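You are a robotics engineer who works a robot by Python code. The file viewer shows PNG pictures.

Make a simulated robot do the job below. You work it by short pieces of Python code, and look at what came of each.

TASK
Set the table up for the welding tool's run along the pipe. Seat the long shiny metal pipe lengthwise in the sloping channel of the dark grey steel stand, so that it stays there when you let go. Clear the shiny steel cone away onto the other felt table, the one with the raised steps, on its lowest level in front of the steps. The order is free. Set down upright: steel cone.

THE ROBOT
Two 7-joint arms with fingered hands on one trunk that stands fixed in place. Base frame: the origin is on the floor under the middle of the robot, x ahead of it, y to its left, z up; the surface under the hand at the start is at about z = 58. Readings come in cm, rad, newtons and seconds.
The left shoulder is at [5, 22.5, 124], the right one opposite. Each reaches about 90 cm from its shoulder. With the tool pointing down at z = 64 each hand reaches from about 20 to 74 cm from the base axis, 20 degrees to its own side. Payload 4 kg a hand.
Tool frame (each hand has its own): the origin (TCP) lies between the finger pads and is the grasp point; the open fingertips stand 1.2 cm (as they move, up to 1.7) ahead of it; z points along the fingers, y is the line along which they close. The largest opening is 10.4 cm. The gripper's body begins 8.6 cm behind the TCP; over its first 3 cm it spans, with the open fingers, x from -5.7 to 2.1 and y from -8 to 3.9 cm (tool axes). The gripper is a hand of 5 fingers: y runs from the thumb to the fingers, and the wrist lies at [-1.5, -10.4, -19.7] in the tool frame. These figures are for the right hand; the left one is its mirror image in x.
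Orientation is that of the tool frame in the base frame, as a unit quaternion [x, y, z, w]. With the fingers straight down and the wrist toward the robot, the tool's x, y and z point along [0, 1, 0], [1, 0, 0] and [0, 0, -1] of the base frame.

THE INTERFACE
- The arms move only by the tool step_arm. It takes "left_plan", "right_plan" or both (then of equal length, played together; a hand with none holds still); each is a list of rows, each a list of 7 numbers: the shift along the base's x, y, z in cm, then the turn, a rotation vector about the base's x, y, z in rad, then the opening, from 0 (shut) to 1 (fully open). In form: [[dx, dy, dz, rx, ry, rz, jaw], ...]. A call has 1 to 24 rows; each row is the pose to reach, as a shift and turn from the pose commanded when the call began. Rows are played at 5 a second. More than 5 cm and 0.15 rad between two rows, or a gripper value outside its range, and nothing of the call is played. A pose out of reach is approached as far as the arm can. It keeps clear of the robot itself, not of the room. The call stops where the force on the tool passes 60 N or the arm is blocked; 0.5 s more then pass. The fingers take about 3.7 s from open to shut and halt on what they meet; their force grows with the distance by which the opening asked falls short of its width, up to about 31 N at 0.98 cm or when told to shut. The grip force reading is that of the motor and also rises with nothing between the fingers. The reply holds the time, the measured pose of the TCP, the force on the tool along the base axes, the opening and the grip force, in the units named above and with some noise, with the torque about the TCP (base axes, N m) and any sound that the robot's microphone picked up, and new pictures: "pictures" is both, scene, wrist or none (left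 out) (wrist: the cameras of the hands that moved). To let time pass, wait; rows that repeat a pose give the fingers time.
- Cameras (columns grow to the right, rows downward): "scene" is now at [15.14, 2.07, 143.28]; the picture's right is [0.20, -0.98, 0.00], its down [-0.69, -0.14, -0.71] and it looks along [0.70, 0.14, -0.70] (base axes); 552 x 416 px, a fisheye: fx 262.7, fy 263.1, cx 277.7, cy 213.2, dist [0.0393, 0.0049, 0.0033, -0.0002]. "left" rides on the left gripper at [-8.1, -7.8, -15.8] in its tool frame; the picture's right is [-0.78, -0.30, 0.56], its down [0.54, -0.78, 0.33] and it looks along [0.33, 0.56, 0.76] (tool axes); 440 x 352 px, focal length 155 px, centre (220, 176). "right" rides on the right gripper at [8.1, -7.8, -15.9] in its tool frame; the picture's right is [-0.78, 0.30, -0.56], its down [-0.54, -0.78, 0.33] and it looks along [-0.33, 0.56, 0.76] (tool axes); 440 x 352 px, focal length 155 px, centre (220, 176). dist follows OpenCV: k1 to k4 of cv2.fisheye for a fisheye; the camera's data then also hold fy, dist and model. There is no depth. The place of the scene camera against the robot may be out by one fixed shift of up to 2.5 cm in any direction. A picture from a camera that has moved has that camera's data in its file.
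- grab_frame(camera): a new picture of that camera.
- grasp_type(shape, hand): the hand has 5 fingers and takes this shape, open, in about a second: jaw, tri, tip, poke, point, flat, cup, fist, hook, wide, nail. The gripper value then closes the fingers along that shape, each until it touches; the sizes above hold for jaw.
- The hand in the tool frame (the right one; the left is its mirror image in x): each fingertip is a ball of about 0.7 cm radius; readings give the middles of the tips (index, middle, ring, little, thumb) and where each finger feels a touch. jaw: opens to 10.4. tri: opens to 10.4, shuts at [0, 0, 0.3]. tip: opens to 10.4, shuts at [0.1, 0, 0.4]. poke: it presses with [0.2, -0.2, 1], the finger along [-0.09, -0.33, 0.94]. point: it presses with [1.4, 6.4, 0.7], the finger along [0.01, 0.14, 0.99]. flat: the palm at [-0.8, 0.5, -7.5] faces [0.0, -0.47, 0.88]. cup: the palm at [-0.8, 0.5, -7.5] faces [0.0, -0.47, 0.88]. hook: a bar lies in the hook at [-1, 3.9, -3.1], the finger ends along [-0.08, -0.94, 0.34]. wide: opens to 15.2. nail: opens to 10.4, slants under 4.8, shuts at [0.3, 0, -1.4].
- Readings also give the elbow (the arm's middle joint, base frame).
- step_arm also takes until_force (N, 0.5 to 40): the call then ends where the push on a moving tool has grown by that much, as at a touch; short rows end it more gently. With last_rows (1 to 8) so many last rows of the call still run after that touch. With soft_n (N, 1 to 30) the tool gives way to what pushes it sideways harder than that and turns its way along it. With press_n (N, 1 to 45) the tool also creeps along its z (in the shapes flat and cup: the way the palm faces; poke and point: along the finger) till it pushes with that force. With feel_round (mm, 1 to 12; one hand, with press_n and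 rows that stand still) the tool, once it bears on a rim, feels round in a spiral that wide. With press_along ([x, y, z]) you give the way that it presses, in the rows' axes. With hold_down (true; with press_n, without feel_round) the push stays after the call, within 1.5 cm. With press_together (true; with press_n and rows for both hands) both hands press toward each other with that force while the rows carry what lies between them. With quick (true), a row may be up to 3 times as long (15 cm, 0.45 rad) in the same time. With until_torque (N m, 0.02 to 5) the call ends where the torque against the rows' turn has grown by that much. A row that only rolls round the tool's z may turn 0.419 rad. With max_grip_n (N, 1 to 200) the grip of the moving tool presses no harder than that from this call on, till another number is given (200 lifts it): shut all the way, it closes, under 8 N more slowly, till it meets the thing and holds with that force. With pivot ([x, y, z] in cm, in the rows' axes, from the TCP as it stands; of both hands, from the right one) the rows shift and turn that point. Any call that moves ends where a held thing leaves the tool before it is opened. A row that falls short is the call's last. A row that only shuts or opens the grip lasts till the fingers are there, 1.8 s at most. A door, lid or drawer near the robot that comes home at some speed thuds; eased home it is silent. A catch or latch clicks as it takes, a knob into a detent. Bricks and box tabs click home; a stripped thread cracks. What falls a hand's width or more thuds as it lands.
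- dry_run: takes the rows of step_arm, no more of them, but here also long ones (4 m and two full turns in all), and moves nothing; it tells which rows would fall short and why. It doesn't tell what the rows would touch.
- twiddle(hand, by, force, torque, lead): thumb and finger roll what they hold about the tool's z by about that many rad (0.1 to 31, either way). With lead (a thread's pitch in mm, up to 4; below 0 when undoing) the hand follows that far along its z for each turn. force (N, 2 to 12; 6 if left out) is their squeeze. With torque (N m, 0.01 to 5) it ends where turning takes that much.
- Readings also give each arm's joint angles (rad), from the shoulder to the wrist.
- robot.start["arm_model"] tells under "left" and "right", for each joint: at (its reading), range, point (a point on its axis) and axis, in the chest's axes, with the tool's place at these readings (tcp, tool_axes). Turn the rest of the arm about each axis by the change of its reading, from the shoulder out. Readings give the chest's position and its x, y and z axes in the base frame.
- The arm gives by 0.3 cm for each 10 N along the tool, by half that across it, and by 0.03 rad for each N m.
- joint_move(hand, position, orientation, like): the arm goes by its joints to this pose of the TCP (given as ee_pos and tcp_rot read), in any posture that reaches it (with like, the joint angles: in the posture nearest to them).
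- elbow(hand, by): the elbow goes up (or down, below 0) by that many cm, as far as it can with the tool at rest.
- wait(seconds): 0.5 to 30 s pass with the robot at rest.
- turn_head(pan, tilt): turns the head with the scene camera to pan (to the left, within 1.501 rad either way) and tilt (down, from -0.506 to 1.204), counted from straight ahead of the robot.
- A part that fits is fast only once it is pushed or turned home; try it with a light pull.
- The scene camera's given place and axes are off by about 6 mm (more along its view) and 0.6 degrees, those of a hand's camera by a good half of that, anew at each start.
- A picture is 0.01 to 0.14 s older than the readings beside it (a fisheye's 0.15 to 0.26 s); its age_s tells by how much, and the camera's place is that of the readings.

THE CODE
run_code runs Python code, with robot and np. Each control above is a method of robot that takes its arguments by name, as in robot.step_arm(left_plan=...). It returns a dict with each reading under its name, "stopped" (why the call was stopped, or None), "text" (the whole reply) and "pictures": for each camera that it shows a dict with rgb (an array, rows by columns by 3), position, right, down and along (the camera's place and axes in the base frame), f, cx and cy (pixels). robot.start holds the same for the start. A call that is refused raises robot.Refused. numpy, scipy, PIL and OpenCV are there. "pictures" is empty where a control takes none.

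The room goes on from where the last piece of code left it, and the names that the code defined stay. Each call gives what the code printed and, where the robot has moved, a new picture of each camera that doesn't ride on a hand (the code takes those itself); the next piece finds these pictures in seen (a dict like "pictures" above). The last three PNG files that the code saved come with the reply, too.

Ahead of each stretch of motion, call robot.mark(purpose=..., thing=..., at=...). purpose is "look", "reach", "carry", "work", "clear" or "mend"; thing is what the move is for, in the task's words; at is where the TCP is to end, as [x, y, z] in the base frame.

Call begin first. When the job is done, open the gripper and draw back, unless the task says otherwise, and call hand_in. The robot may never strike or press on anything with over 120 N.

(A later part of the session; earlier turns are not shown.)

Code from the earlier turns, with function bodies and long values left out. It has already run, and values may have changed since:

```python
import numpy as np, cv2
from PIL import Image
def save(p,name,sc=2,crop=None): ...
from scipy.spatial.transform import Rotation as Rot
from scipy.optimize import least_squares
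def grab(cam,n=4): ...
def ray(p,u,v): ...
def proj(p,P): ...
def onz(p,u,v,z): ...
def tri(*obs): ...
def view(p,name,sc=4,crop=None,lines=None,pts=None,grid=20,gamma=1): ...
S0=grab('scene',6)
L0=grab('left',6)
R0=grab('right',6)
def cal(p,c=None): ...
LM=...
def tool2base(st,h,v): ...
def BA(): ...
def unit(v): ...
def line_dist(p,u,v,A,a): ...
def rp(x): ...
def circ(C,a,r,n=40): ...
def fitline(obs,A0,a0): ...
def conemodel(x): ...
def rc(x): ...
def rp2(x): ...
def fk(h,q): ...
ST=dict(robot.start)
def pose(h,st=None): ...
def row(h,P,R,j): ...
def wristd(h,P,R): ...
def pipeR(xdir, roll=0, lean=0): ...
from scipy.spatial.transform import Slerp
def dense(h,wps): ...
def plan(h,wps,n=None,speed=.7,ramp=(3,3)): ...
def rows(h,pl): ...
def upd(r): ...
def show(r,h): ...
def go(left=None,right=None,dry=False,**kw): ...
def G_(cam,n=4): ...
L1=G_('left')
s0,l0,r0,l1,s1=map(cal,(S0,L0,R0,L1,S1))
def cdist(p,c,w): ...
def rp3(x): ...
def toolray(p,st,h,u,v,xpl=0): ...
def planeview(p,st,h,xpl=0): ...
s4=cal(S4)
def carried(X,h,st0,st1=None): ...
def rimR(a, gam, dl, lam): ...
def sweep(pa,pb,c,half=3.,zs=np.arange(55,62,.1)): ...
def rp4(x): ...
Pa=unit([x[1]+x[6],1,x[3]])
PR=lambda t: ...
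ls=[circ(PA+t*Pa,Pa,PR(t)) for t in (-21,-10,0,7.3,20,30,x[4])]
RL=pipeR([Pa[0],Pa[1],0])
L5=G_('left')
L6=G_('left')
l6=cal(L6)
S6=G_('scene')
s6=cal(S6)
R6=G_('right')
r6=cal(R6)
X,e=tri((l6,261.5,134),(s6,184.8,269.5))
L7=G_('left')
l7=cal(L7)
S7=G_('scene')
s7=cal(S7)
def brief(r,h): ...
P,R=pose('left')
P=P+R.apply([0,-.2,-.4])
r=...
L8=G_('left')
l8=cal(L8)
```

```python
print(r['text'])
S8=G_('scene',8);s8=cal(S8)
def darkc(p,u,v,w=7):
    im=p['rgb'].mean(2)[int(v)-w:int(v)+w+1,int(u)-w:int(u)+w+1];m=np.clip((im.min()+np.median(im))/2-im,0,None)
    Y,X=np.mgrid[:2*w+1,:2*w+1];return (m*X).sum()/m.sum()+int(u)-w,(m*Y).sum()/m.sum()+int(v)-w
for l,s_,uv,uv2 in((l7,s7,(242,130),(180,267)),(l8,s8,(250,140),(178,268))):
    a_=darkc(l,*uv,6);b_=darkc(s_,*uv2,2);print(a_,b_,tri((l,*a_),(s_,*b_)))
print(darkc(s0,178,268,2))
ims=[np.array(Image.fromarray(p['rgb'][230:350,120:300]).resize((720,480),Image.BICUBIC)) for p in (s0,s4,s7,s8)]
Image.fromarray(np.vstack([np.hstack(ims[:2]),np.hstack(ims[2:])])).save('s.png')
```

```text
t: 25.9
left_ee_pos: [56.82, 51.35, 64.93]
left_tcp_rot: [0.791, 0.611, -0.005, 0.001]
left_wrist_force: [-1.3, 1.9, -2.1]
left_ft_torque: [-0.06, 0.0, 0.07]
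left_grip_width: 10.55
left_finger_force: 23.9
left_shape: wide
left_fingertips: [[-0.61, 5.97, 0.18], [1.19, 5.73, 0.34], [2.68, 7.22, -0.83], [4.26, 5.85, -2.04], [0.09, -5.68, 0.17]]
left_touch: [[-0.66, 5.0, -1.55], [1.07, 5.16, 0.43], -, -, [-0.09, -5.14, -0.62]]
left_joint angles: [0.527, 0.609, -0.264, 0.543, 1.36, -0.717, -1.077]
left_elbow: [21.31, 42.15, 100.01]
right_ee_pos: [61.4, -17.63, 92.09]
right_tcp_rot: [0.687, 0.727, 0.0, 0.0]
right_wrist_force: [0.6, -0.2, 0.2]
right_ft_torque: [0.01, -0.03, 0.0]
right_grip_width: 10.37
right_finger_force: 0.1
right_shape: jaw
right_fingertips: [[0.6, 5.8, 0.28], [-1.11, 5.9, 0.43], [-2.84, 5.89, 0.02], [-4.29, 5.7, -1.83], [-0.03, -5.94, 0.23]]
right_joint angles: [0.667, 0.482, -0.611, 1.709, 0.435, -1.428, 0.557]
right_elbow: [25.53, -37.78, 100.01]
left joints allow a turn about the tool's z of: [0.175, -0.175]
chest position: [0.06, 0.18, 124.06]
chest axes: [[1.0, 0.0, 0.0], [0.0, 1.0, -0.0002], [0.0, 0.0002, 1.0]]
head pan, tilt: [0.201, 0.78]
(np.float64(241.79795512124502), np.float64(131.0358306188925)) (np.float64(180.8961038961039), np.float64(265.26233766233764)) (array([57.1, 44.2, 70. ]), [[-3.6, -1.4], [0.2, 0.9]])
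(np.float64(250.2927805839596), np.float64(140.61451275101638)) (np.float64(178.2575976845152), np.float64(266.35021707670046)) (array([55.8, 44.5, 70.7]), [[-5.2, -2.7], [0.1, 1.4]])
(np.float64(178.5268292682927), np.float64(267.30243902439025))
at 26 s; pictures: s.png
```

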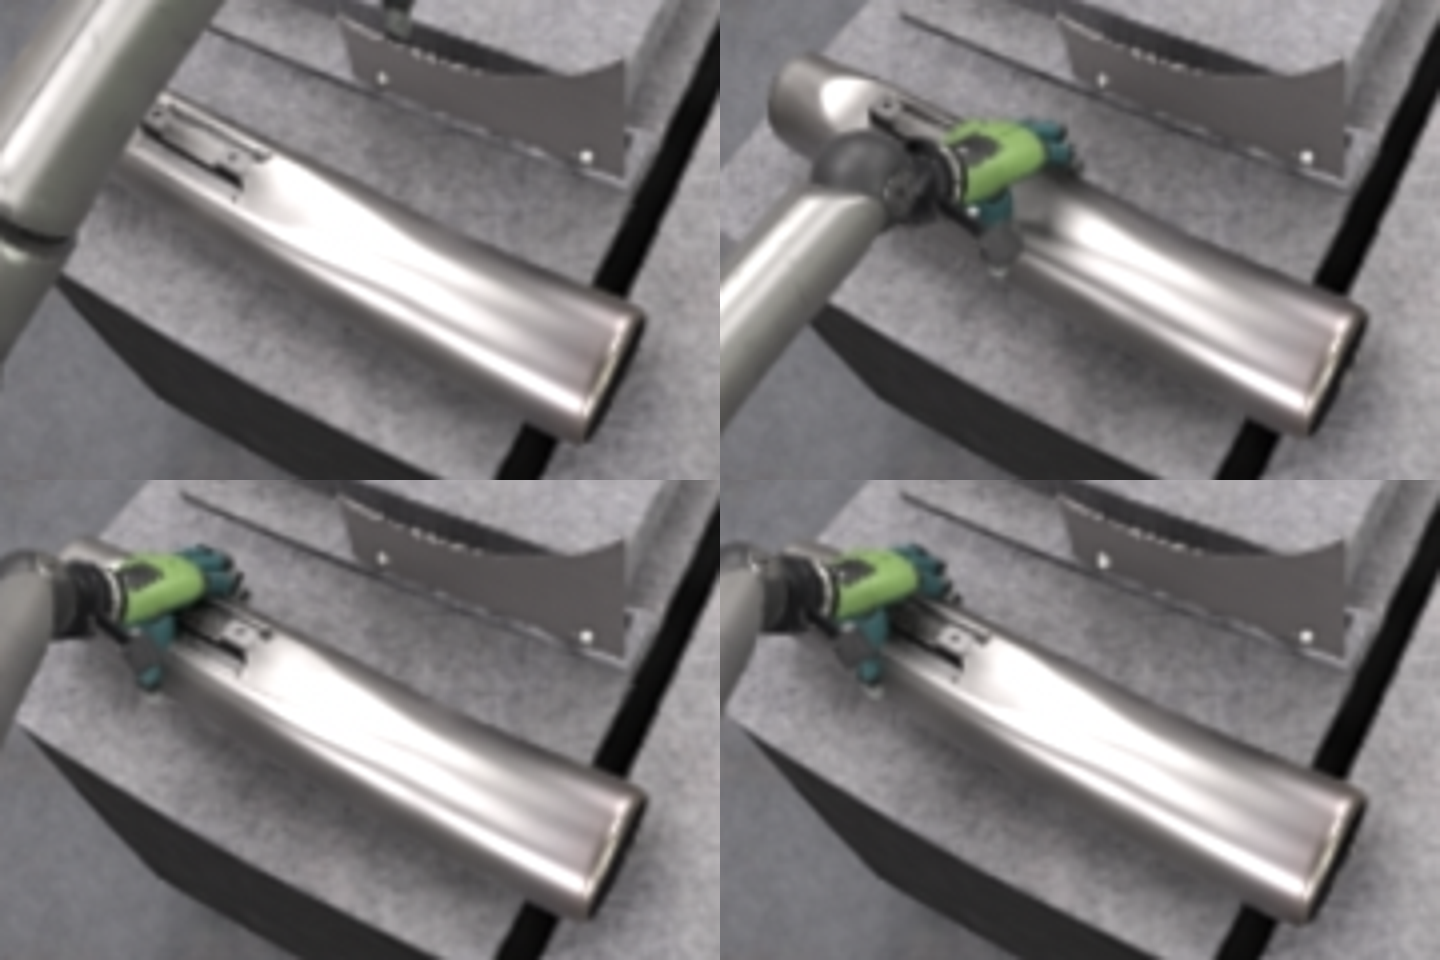

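```python
r=upd(robot.wait(seconds=.6));brief(r,'left')
for i in range(2):
    r=upd(robot.step_arm(left_plan=[[0,0,.25,0,0,0,0]]*3));brief(r,'left')
L9=G_('left');l9=cal(L9)
print(darkc(l9,250,141,8))
```

```text
26.5 None [56.8, 51.35, 64.96] F [-1.4, 2.0, -0.4] [-1.46, 2.21, -1.43] T [-0.01, 0.04, 0.04] w 9.65 28.6 [[-0.72, 5.02, -1.54], [1.09, 5.25, 0.38], None, None, [-0.02, -5.11, -0.8]]
27.2 None [56.78, 51.46, 64.96] F [-0.8, 2.3, -3.2] [-1.2, 2.47, -3.18] T [-0.02, 0.01, 0.03] w 9.78 31.3 [[-0.67, 5.02, -1.51], [1.16, 5.31, 0.42], None, None, [0.03, -4.94, -1.13]]
27.9 None [56.71, 51.43, 65.06] F [1.8, 2.3, -7.8] [1.1, 3.18, -8.48] T [-0.1, -0.1, 0.05] w 9.8 31.1 [[-0.73, 5.08, -1.53], [1.07, 5.43, 0.41], None, None, [0.01, -4.98, -1.11]]
(np.float64(249.76298406942107), np.float64(140.28519621810648))
at 28 s; pictures: scene
```

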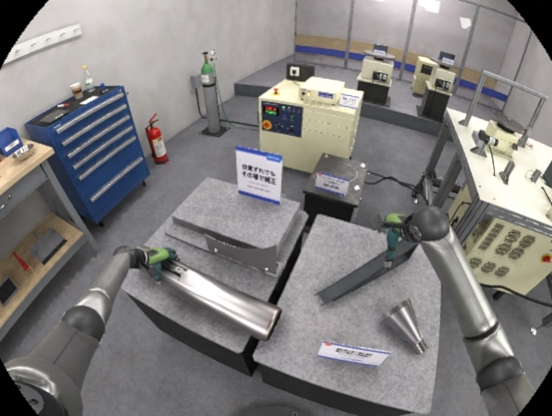

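```python
prev=-8.5
for i in range(4):
    r=upd(robot.step_arm(left_plan=[[0,0,.25,0,0,0,0]]*3));brief(r,'left')
    p=robot.grab_frame(camera='left')['pictures']['left'];print(darkc(p,250,141,8))
    f=r['left_mean force'][2]
    if f>prev-1.2: break
    prev=f
L9=G_('left');l9=cal(L9)
view(l9,'l.png',2.5,lines=ls,gamma=.8)
```

```text
28.8 None [56.74, 51.43, 65.2] F [1.8, 1.3, -10.4] [1.33, 2.63, -10.76] T [-0.05, -0.16, 0.01] w 9.84 31.2 [[-0.58, 5.33, -0.5], [1.11, 5.43, 0.38], [2.67, 5.33, 0.09], None, [0.0, -4.79, -1.01]]
(np.float64(250.09537252976554), np.float64(140.13268687860563))
29.7 None [56.78, 51.35, 65.35] F [0.3, 0.8, -12.2] [0.83, 2.54, -12.21] T [-0.05, -0.04, -0.01] w 9.79 30.8 [[-0.57, 5.46, -0.21], [1.06, 5.27, 0.4], [2.68, 5.23, -0.02], None, [-0.13, -4.88, -0.96]]
(np.float64(250.52748493975906), np.float64(140.0171937751004))
30.4 None [56.86, 51.33, 65.87] F [-0.1, 0.7, -8.8] [1.07, 0.22, -8.3] T [-0.04, -0.07, 0.04] w 9.78 30.8 [[-0.63, 5.32, 0.43], [1.08, 5.22, 0.41], [2.69, 5.01, 0.09], None, [-0.07, -4.86, -0.54]]
(np.float64(252.79663819233951), np.float64(142.4893221273078))
at 30 s; pictures: scene, l.png
```

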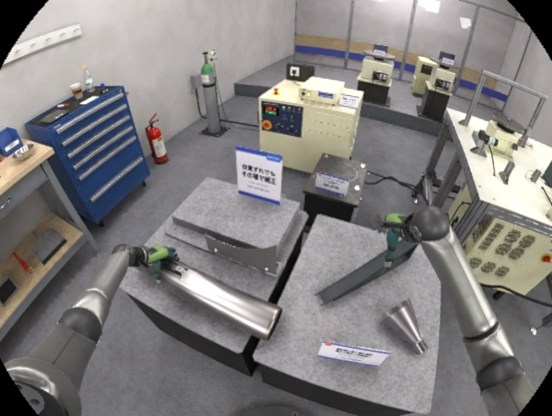

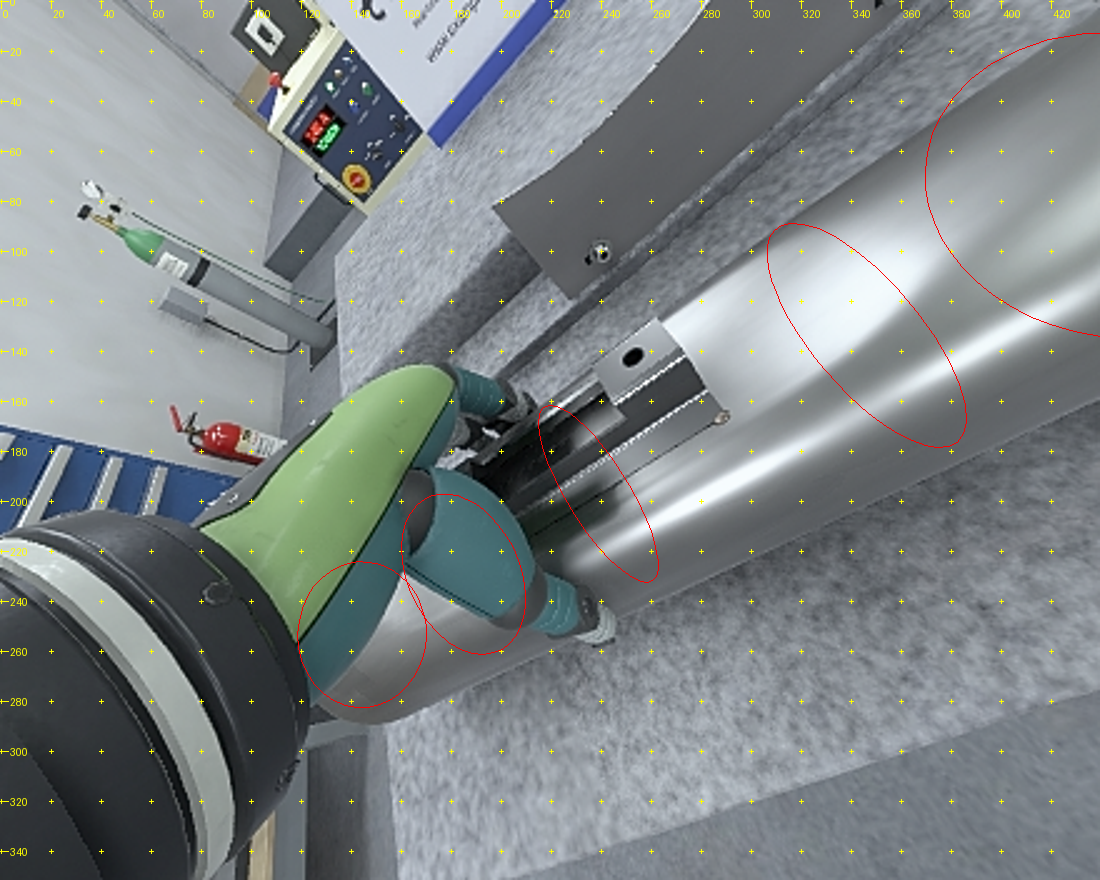

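```python
S9=G_('scene',8);s9=cal(S9)
H=onz(l8,250.3,140.6,70.6);print(H,proj(l9,H),darkc(l9,252,142,6))
V=onz(l8,288,166.3,68.3);print(V,proj(l9,V))
def edge(p,u,v0,w=7):
    col=p['rgb'].mean(2)[int(v0)-w:int(v0)+w+1,u-1:u+2].mean(1);g=np.abs(np.diff(col));return np.argmax(g)+.5+int(v0)-w
view(l8,'l.png',4,(110,60,440,310),gamma=.8,grid=20,pts=[H,V],lines=ls)
view(l9,'l2.png',4,(110,60,440,310),gamma=.8,grid=20,pts=[H,V],lines=ls)
ims=[np.array(Image.fromarray(p['rgb'][235:345,120:290]).resize((1190,770),Image.BICUBIC)) for p in (s8,s9)]
Image.fromarray(np.vstack(ims)).save('s.png')
print(darkc(s8,178,268,2),darkc(s9,178,267,2))
```

```text
[55.33 44.42 70.6 ] [[254.08 147.37]] (np.float64(252.79658809740852), np.float64(142.49055866649303))
[52.56 43.83 68.3 ] [[289.63 171.56]]
(np.float64(178.2575976845152), np.float64(266.35021707670046)) (np.float64(177.3321033210332), np.float64(265.0))
at 30 s; pictures: l.png, l2.png, s.png
```

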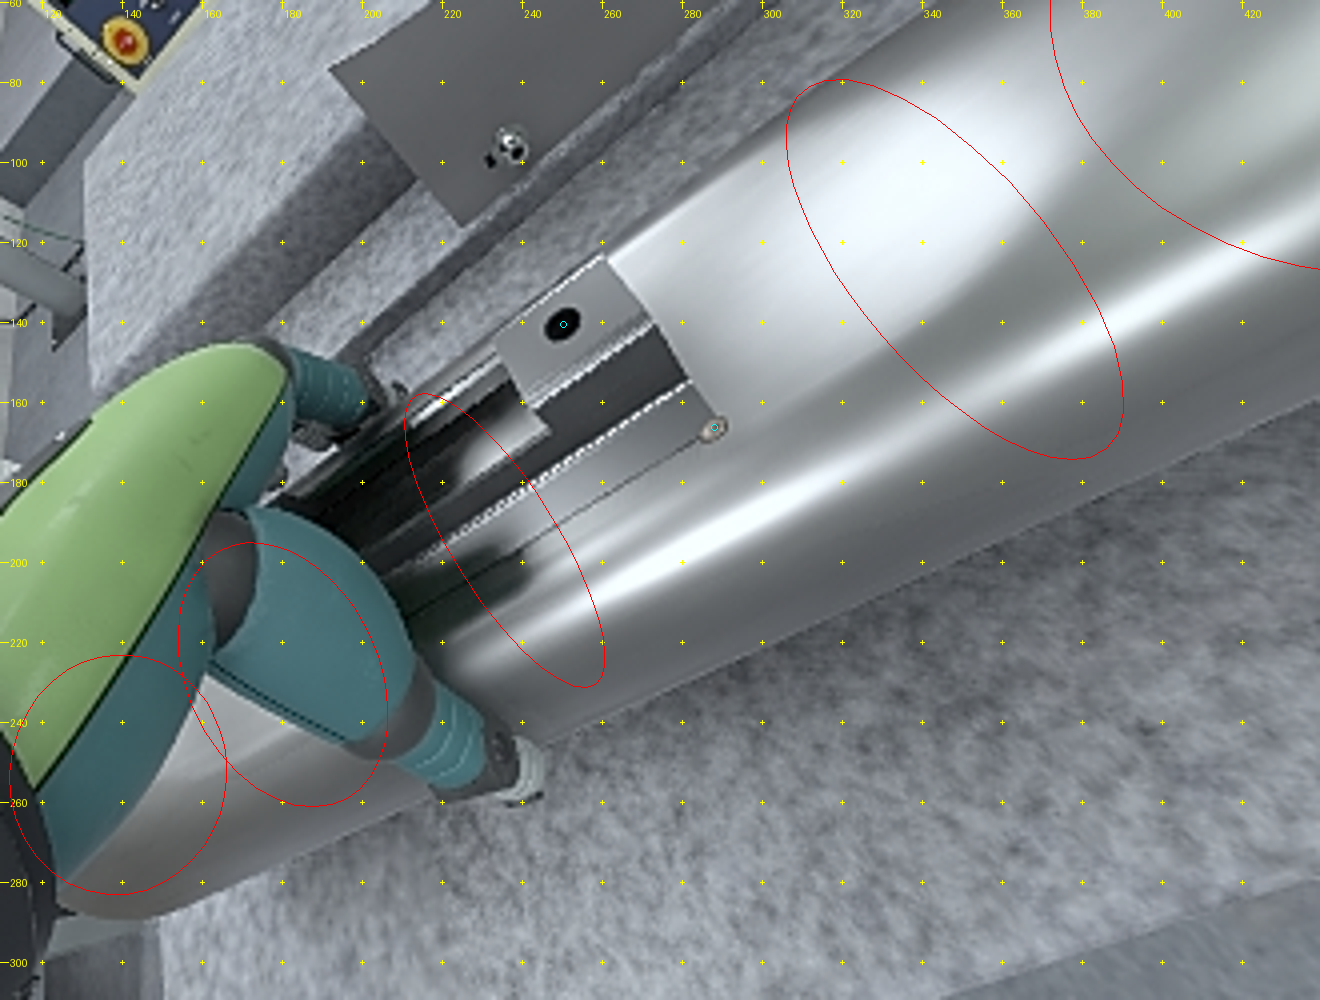

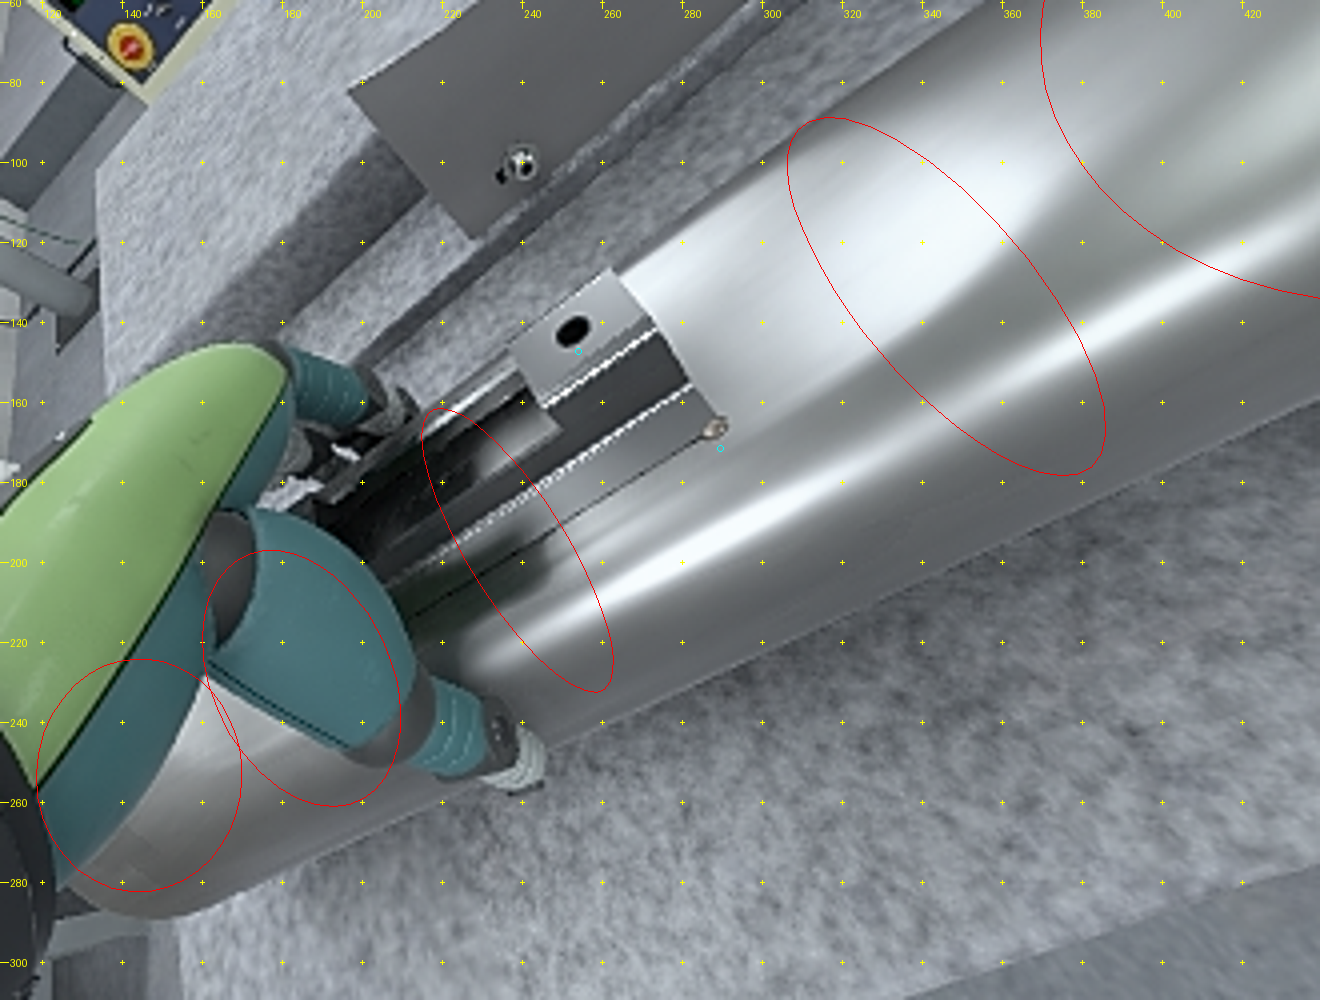

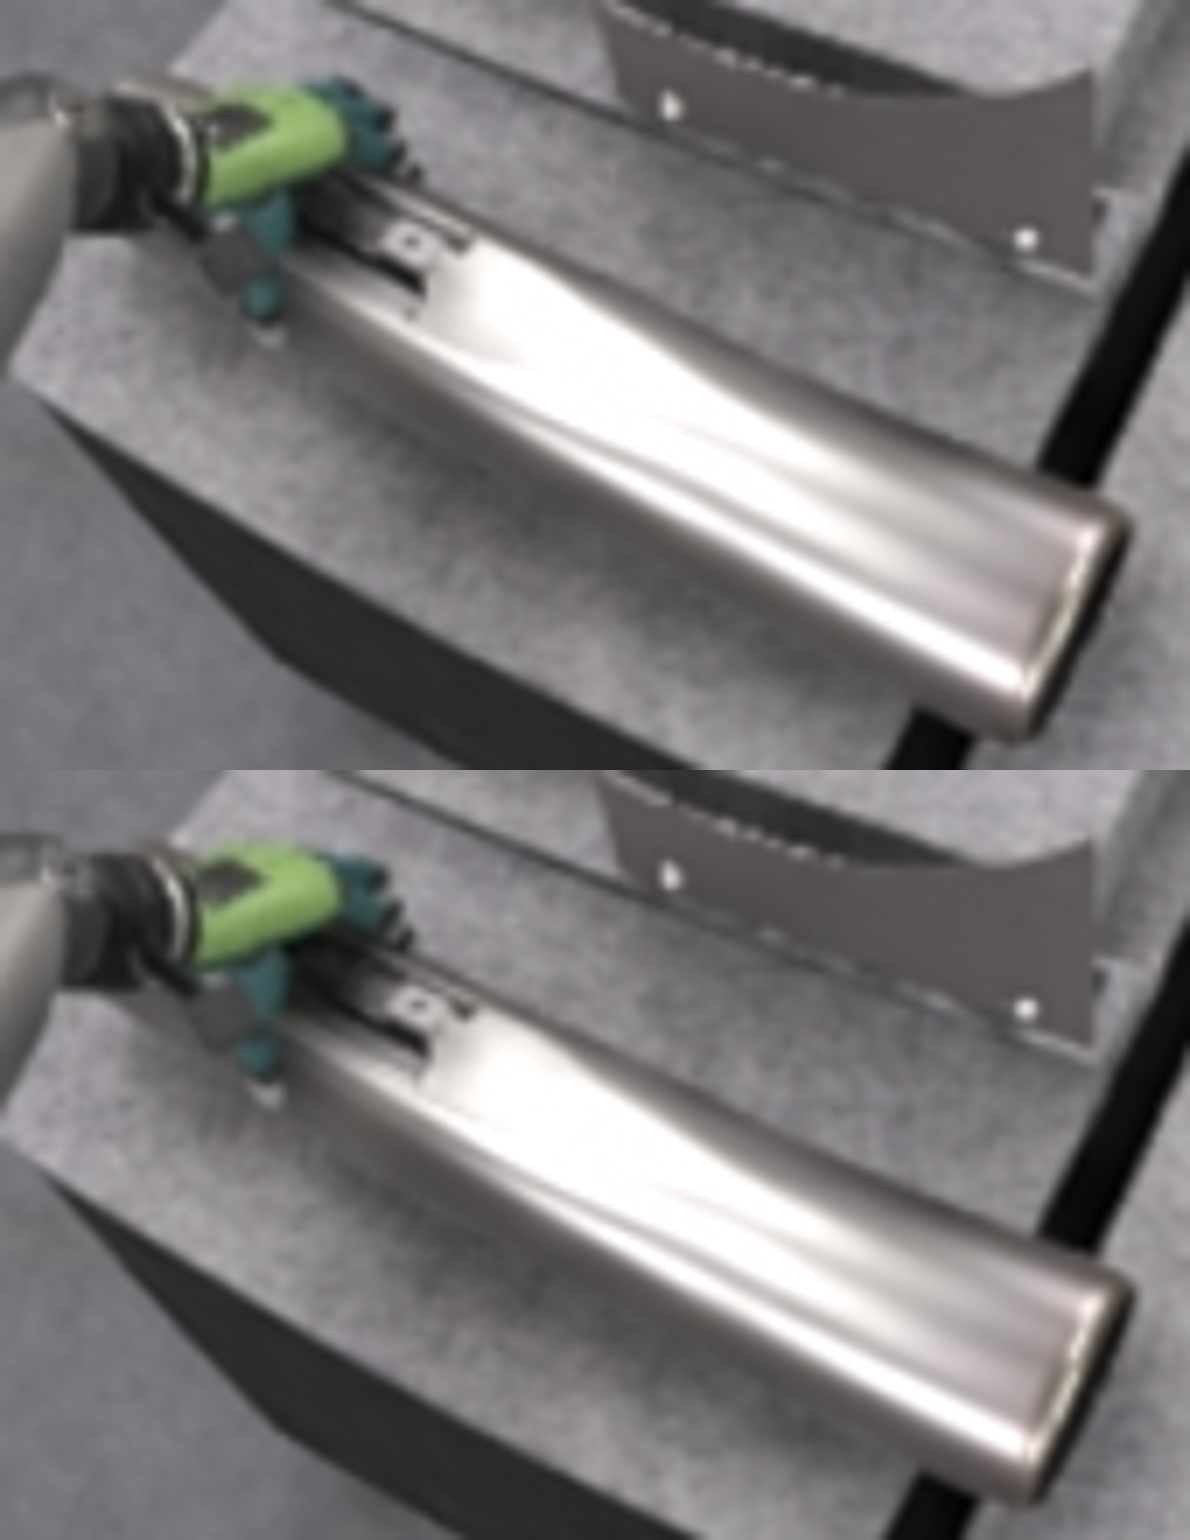

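```python
a0=unit([-Pa[0],-Pa[1],0]);E0=np.array([47.1,9.5,63.9])
RR,e0,x0=rimR(a0,25,28,10);PRim=E0+5.8*e0-2.3*a0+1.0*x0
hov=PRim+6.0*a0+[0,0,6.5]
print(PRim,hov)
# rough hand hull for clearance checks (right hand, tool frame)
HULL=np.array([[x,y,z] for x in(-5.8,-2,2.4) for y,z in((6.6,1),(7.4,-1.5),(6.5,-4),(4.2,-8),(1.5,-11.6),(-3,-17),(-8,-11.6))]+[[0,-6.8,1],[8.1,-7.8,-15.9],[10.5,-7.8,-16],[8,-6,-18],[-6,-10.4,-19.7],[-1.5,-6,-21],[-1.5,-10.4,-24.2],[-1.5,-14.9,-19.7]])
SIGN=np.array([np.array([40.4,-6.1,58])+u*np.array([-1.4,-20.5,0])+v*np.array([1.2,0,12.6]) for u in np.linspace(0,1,21) for v in np.linspace(0,1,13)])
def clear(pl,pts,h='right'):
    H=HULL*[1 if h=='right' else -1,1,1]
    return np.array([np.linalg.norm((w[0]+w[1].apply(H))[:,None]-pts[None],axis=2).min() for w in pl]).round(1)
pr=plan('right',[(hov+[1.5,-4,6],Slerp([0,1],Rot.concatenate([pose('right')[1],RR]))(.85),.75),(hov,RR,.65)],speed=.8)
print(len(pr),clear(pr,SIGN),clear([(PRim+3*a0,RR,1),(PRim,RR,1)],SIGN))
P,R=pose('left');PL=np.array([P[0]+.1,P[1],64.4])
pl=[(P,RL,.8)]*4+[(P+(PL-P)*k/4,RL,.8) for k in (1,2,3,4)];pl+=[pl[-1]]*(len(pr)-len(pl))
robot.mark(purpose='reach',thing='long shiny metal pipe',at=PRim.tolist())
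if go(left=pl,right=pr,dry=True): go(left=pl,right=pr)
R10=G_('right');r10=cal(R10);S10=G_('scene');s10=cal(S10);L10=G_('left');l10=cal(L10)
view(r10,'r.png',3,lines=[circ(E0,a0,6)],gamma=.6)
view(l10,'l.png',2.5,lines=ls,gamma=.8)
```

```text
[46.19 12.12 69.58] [44.66  6.32 76.08]
21 [24.5 24.1 23.6 23.  22.4 21.9 21.4 20.9 19.3 17.2 15.1 13.  11.   9.   7.4  6.   5.4  5.8  6.1  6.5  6.8] [5.6 8.3]
21 every row is in reach
t 35.9 stopped None
left_ee_pos: [56.91, 51.5, 64.74]
left_tcp_rot: [0.792, 0.611, 0.001, -0.002]
left_wrist_force: [1.1, 0.2, 0.4]
left_ft_torque: [-0.04, -0.04, 0.02]
left_grip_width: 12.38
left_finger_force: 0.1
left_shape: wide
left_fingertips: [[-0.61, 6.67, -0.27], [1.1, 6.8, -0.13], [2.66, 6.95, -0.51], [4.27, 6.49, -2.48], [-0.1, -6.88, -0.37]]
left_joint angles: [0.524, 0.607, -0.258, 0.545, 1.353, -0.707, -1.082]
left_elbow: [21.1, 41.73, 99.84]
left joints allow a turn about the tool's z of: [0.175, -0.175]
right joints allow a turn about the tool's z of: [1.222, -1.396]
t 35.9 stopped None
right_ee_pos: [44.88, 6.21, 76.04]
right_tcp_rot: [0.824, -0.066, 0.292, -0.482]
right_wrist_force: [0.4, -0.1, -0.2]
right_ft_torque: [0.01, 0.03, 0.06]
right_grip_width: 6.75
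right_finger_force: 0.0
right_shape: jaw
right_fingertips: [[0.59, 4.11, 0.39], [-1.05, 4.08, 0.39], [-2.72, 4.05, -0.01], [-4.18, 4.31, -1.31], [-0.08, -4.21, 0.33]]
right_joint angles: [-0.033, 0.063, -0.682, 1.766, -0.113, -1.059, 2.62]
right_elbow: [5.6, -23.25, 89.28]
left joints allow a turn about the tool's z of: [0.175, -0.175]
right joints allow a turn about the tool's z of: [1.222, -1.396]
at 36 s; pictures: scene, r.png, l.png
```

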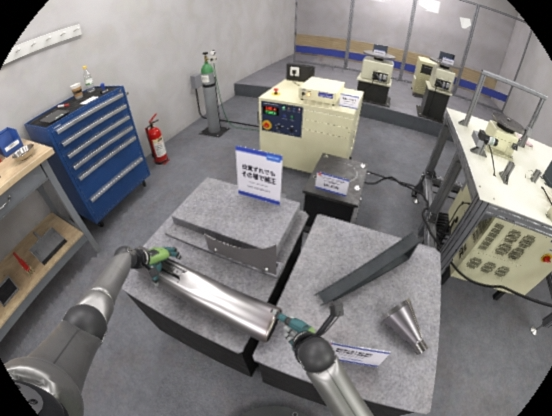

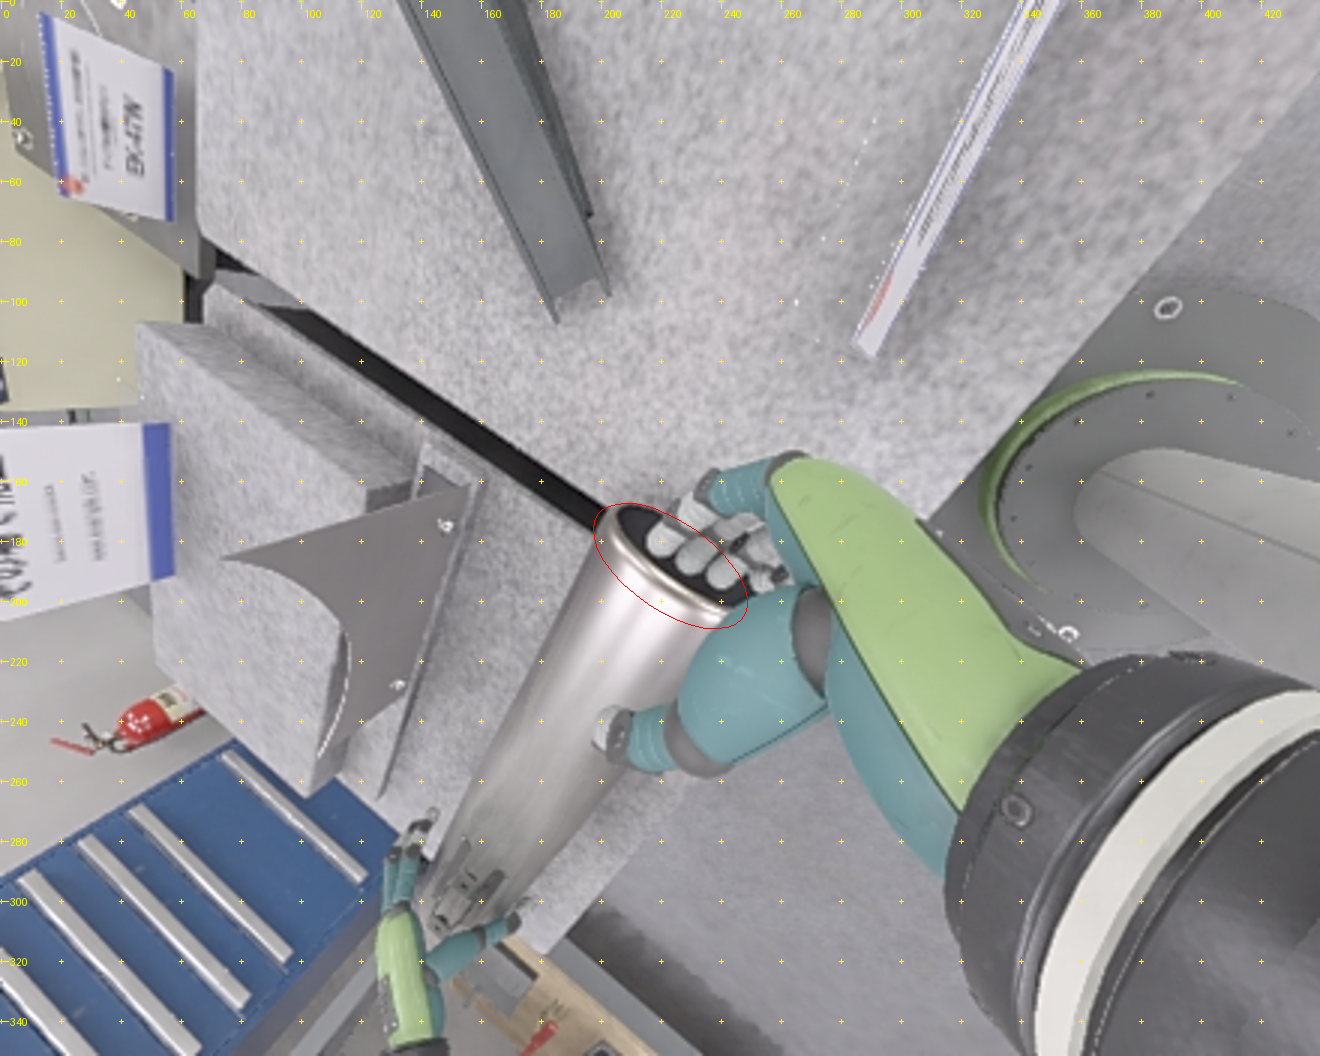

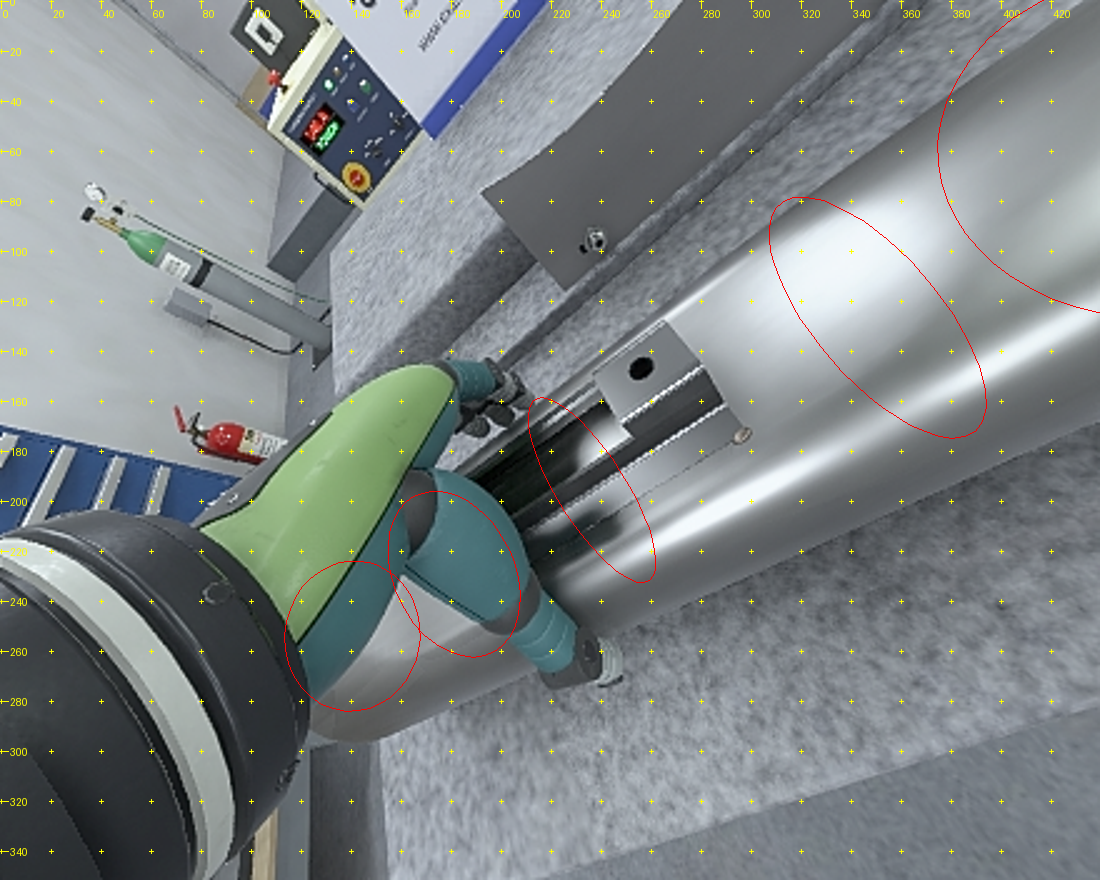

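```python
R10=G_('right',12);r10=cal(R10)
view(r10,'r.png',14,(185,150,270,225),gamma=.45,grid=10)
S10=G_('scene',10);s10=cal(S10)
view(s10,'s.png',16,(245,290,305,350),gamma=.5,grid=10)
view(s10,'s2.png',9,(305,220,435,320),gamma=.6,grid=10)
```

```text
at 36 s; pictures: r.png, s.png, s2.png
```

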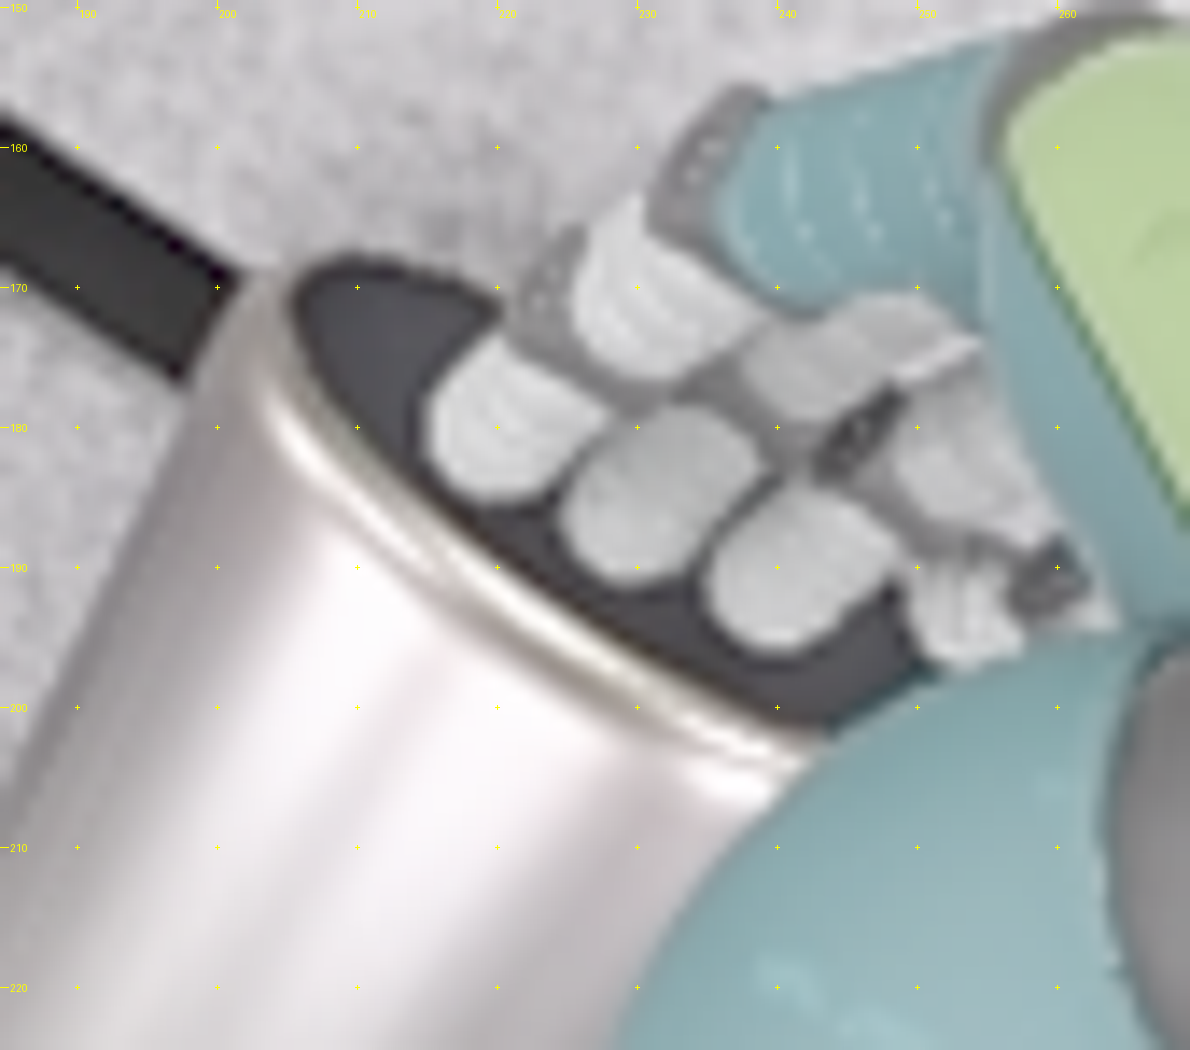

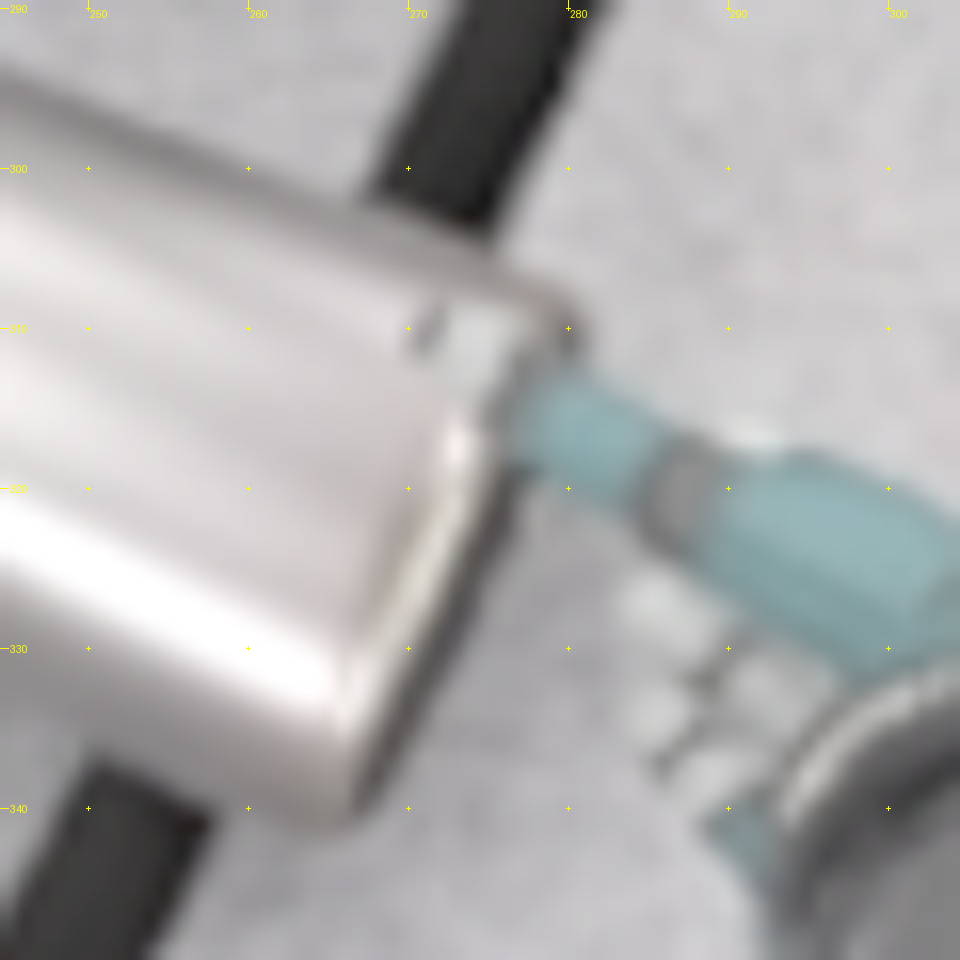

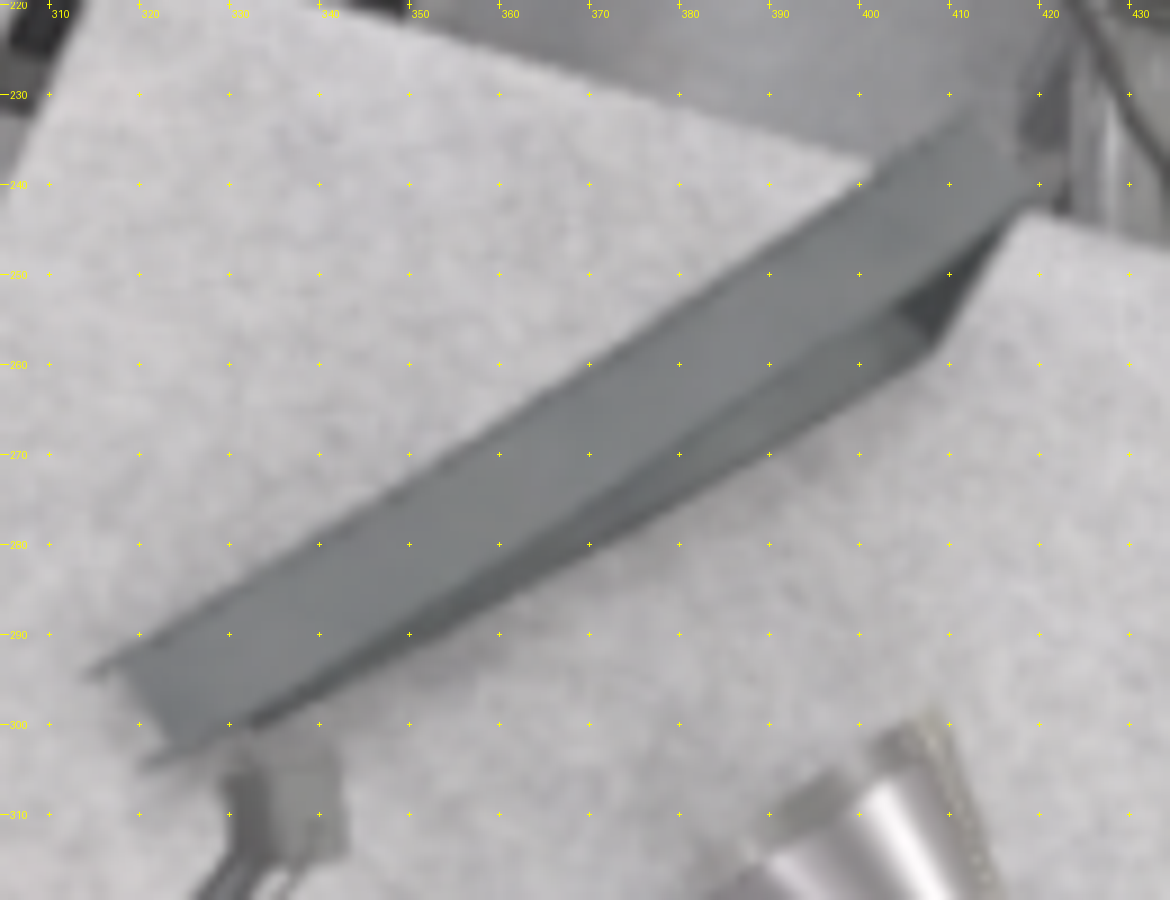

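```python
for n,u,v in [('railfar',185.5,107),('railnear',202.8,98),('boltR',148.3,174.5),('boltL',132.5,227.7),('signBR',55.8,140.7),('signBL',57.5,191.5),('plateTR',72.5,185.5),('stepFR',45,107)]: LM[n].append((R10,u,v))
BA()
s0,l0,r0,l1,s10,r10,l10=map(cal,(S0,L0,R0,L1,S10,R10,L10))
mo=[(r10,w) for w in [(205.3,171),(206,175),(210,181.5),(215,186.5),(222,192),(230,197.3),(238,201),(243,202),(209,167.7),(214,168.3),(220,171.3)]]+[(s10,w) for w in [(274.5,320),(271.8,328),(267.8,336),(277,322),(272.8,331),(268.3,339),(266.8,340)]]
s=least_squares(lambda x:[cdist(p,circ(x[:3],unit([a0[0],a0[1],x[4]]),x[3],200),w) for p,w in mo]+[x[4]*10],[46.8,9,63.9,5.4,0]);print(s.x,s.fun)
for c in [(52,-1),(58,4),(70,2),(44,2)]: print(c,sweep(r0,r10,c),sweep(l0,r10,c))
far=[(r0,100.5,197.5),(r0,160,191.5),(r0,230,184.5),(l0,384.5,176),(l0,400,142.3),(l0,420,102),(l0,438,66.5),(s10,314,294.7),(s10,340,279),(s10,380,253.7),(s10,400,240),(l1,392.7,48),(l1,395.2,5),(r10,185.5,107),(r10,160,55),(r10,134,1)]
A,a,r=fitline(far,[61.5,-2.1,60],[.7,-1,.3]);print(A,a,r,np.degrees(np.arcsin(a[2])),np.degrees(np.arctan2(a[1],a[0])))
print(line_dist(s10,412,231.5,A,a))
nn=unit([-a[1],a[0],0])
view(r10,'r.png',8,(120,0,220,120),gamma=.6,grid=10,lines=[np.array([A,A+49*a]),np.array([A,A+49*a])-4.5*nn])
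```

```text
{'scene': (array([ 0.3 , -1.11,  0.04]), array([ 0.06,  0.19, -0.15])), 'left': (array([0.07, 0.15, 0.08]), array([-0.28,  0.1 , -0.  ])), 'right': (array([ 0.17, -0.13,  0.02]), array([0.23, 0.26, 0.17]))}
railfar [61.8 -2.2 59.7] [[-0.3, 0.2], [-0.5, -0.3], [0.4, 0.2], [0.9, -0.4], [-0.3, -0.0]]
railnear [58.1 -5.  59.8] [[0.1, 0.0], [-0.2, 0.0], [-0.0, 0.2], [-0.2, 0.1]]
boltR [67.9 16.5 62. ] [[-0.0, 0.2], [0.0, 0.2], [0.5, -0.3], [0.1, -0.1], [-0.0, 0.1]]
boltL [72.3 38.3 62.2] [[0.3, 0.5], [-0.4, 0.1], [-0.2, 0.0], [-0.4, -0.1]]
signBR [99.9 17.9 65.2] [[0.1, -0.1], [0.3, 0.1], [-0.2, 0.0], [-0.5, 0.2], [-0.1, -0.1]]
signBL [104.   38.3  65.3] [[0.3, 0.0], [0.3, -0.5], [0.1, 0.2], [0.0, 0.3]]
plateTR [67.4 12.8 78.5] [[-0.0, -0.7], [0.4, -0.2], [-0.8, 0.3], [0.0, 0.2], [1.0, -0.0]]
stepFR [103.4   9.3  64.8] [[0.3, -0.0], [-0.1, 0.2], [-0.1, -0.1], [-0.0, 0.0]]
stepNR [74.1 15.1 64.4] [[-0.0, -0.1], [-0.1, 0.1]]
ped1 [155.8 -23.5  38. ] [[0.1, 0.1], [-0.4, 0.1], [-0.0, 0.1], [0.2, -0.1]]
ped2 [183.5 -28.8  38.2] [[0.3, -0.1], [-0.6, 0.2], [0.1, 0.2], [0.3, 0.0]]
estop [214.9  51.1  46.5] [[-0.1, -0.1], [0.1, 0.4], [-0.6, -0.2], [0.4, -0.2]]
hole [55.4 44.5 70.8] [[0.2, -0.0], [0.2, 0.0], [-0.4, 0.4]]
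signTR [102.2  17.6  89.3] [[-0.2, -0.1], [0.2, -0.2]]
signTL [105.2  37.7  89.5] [[-0.0, -0.1], [-0.3, 0.1], [0.5, -0.1]]
hole2 [57.6 53.5 71.1] [[-0.0, -0.2], [0.2, 0.1], [-0.0, 0.2]]
[-0.82  0.73]
[-0.86 -0.36]
[46.54  8.84 63.38  5.29 -0.11] [ 0.4   0.19  0.06  0.24  0.49  0.27  0.02  0.07  0.24  0.29  1.41  1.11  0.18  0.01  0.09  0.55  0.82  0.53 -1.15]
(52, -1) (58.3, 0.91) (57.9, 0.69)
(58, 4) (58.2, 0.93) (58.1, 0.92)
(70, 2) (58.2, 0.92) (58.2, 0.89)
(44, 2) (61.3, 0.63) (59.8, 0.06)
[61.84 -2.1  59.41] [ 0.61 -0.77  0.19] [-0.    0.07  0.23  0.16 -0.06 -0.09 -0.05  0.07 -0.    0.01 -0.08 -0.06 -0.04  0.02 -0.09 -0.12] 10.99371648043578 -51.83446037390485
(np.float64(-0.14305728482125366), np.float64(48.726041004872805))
at 36 s; pictures: r.png
```

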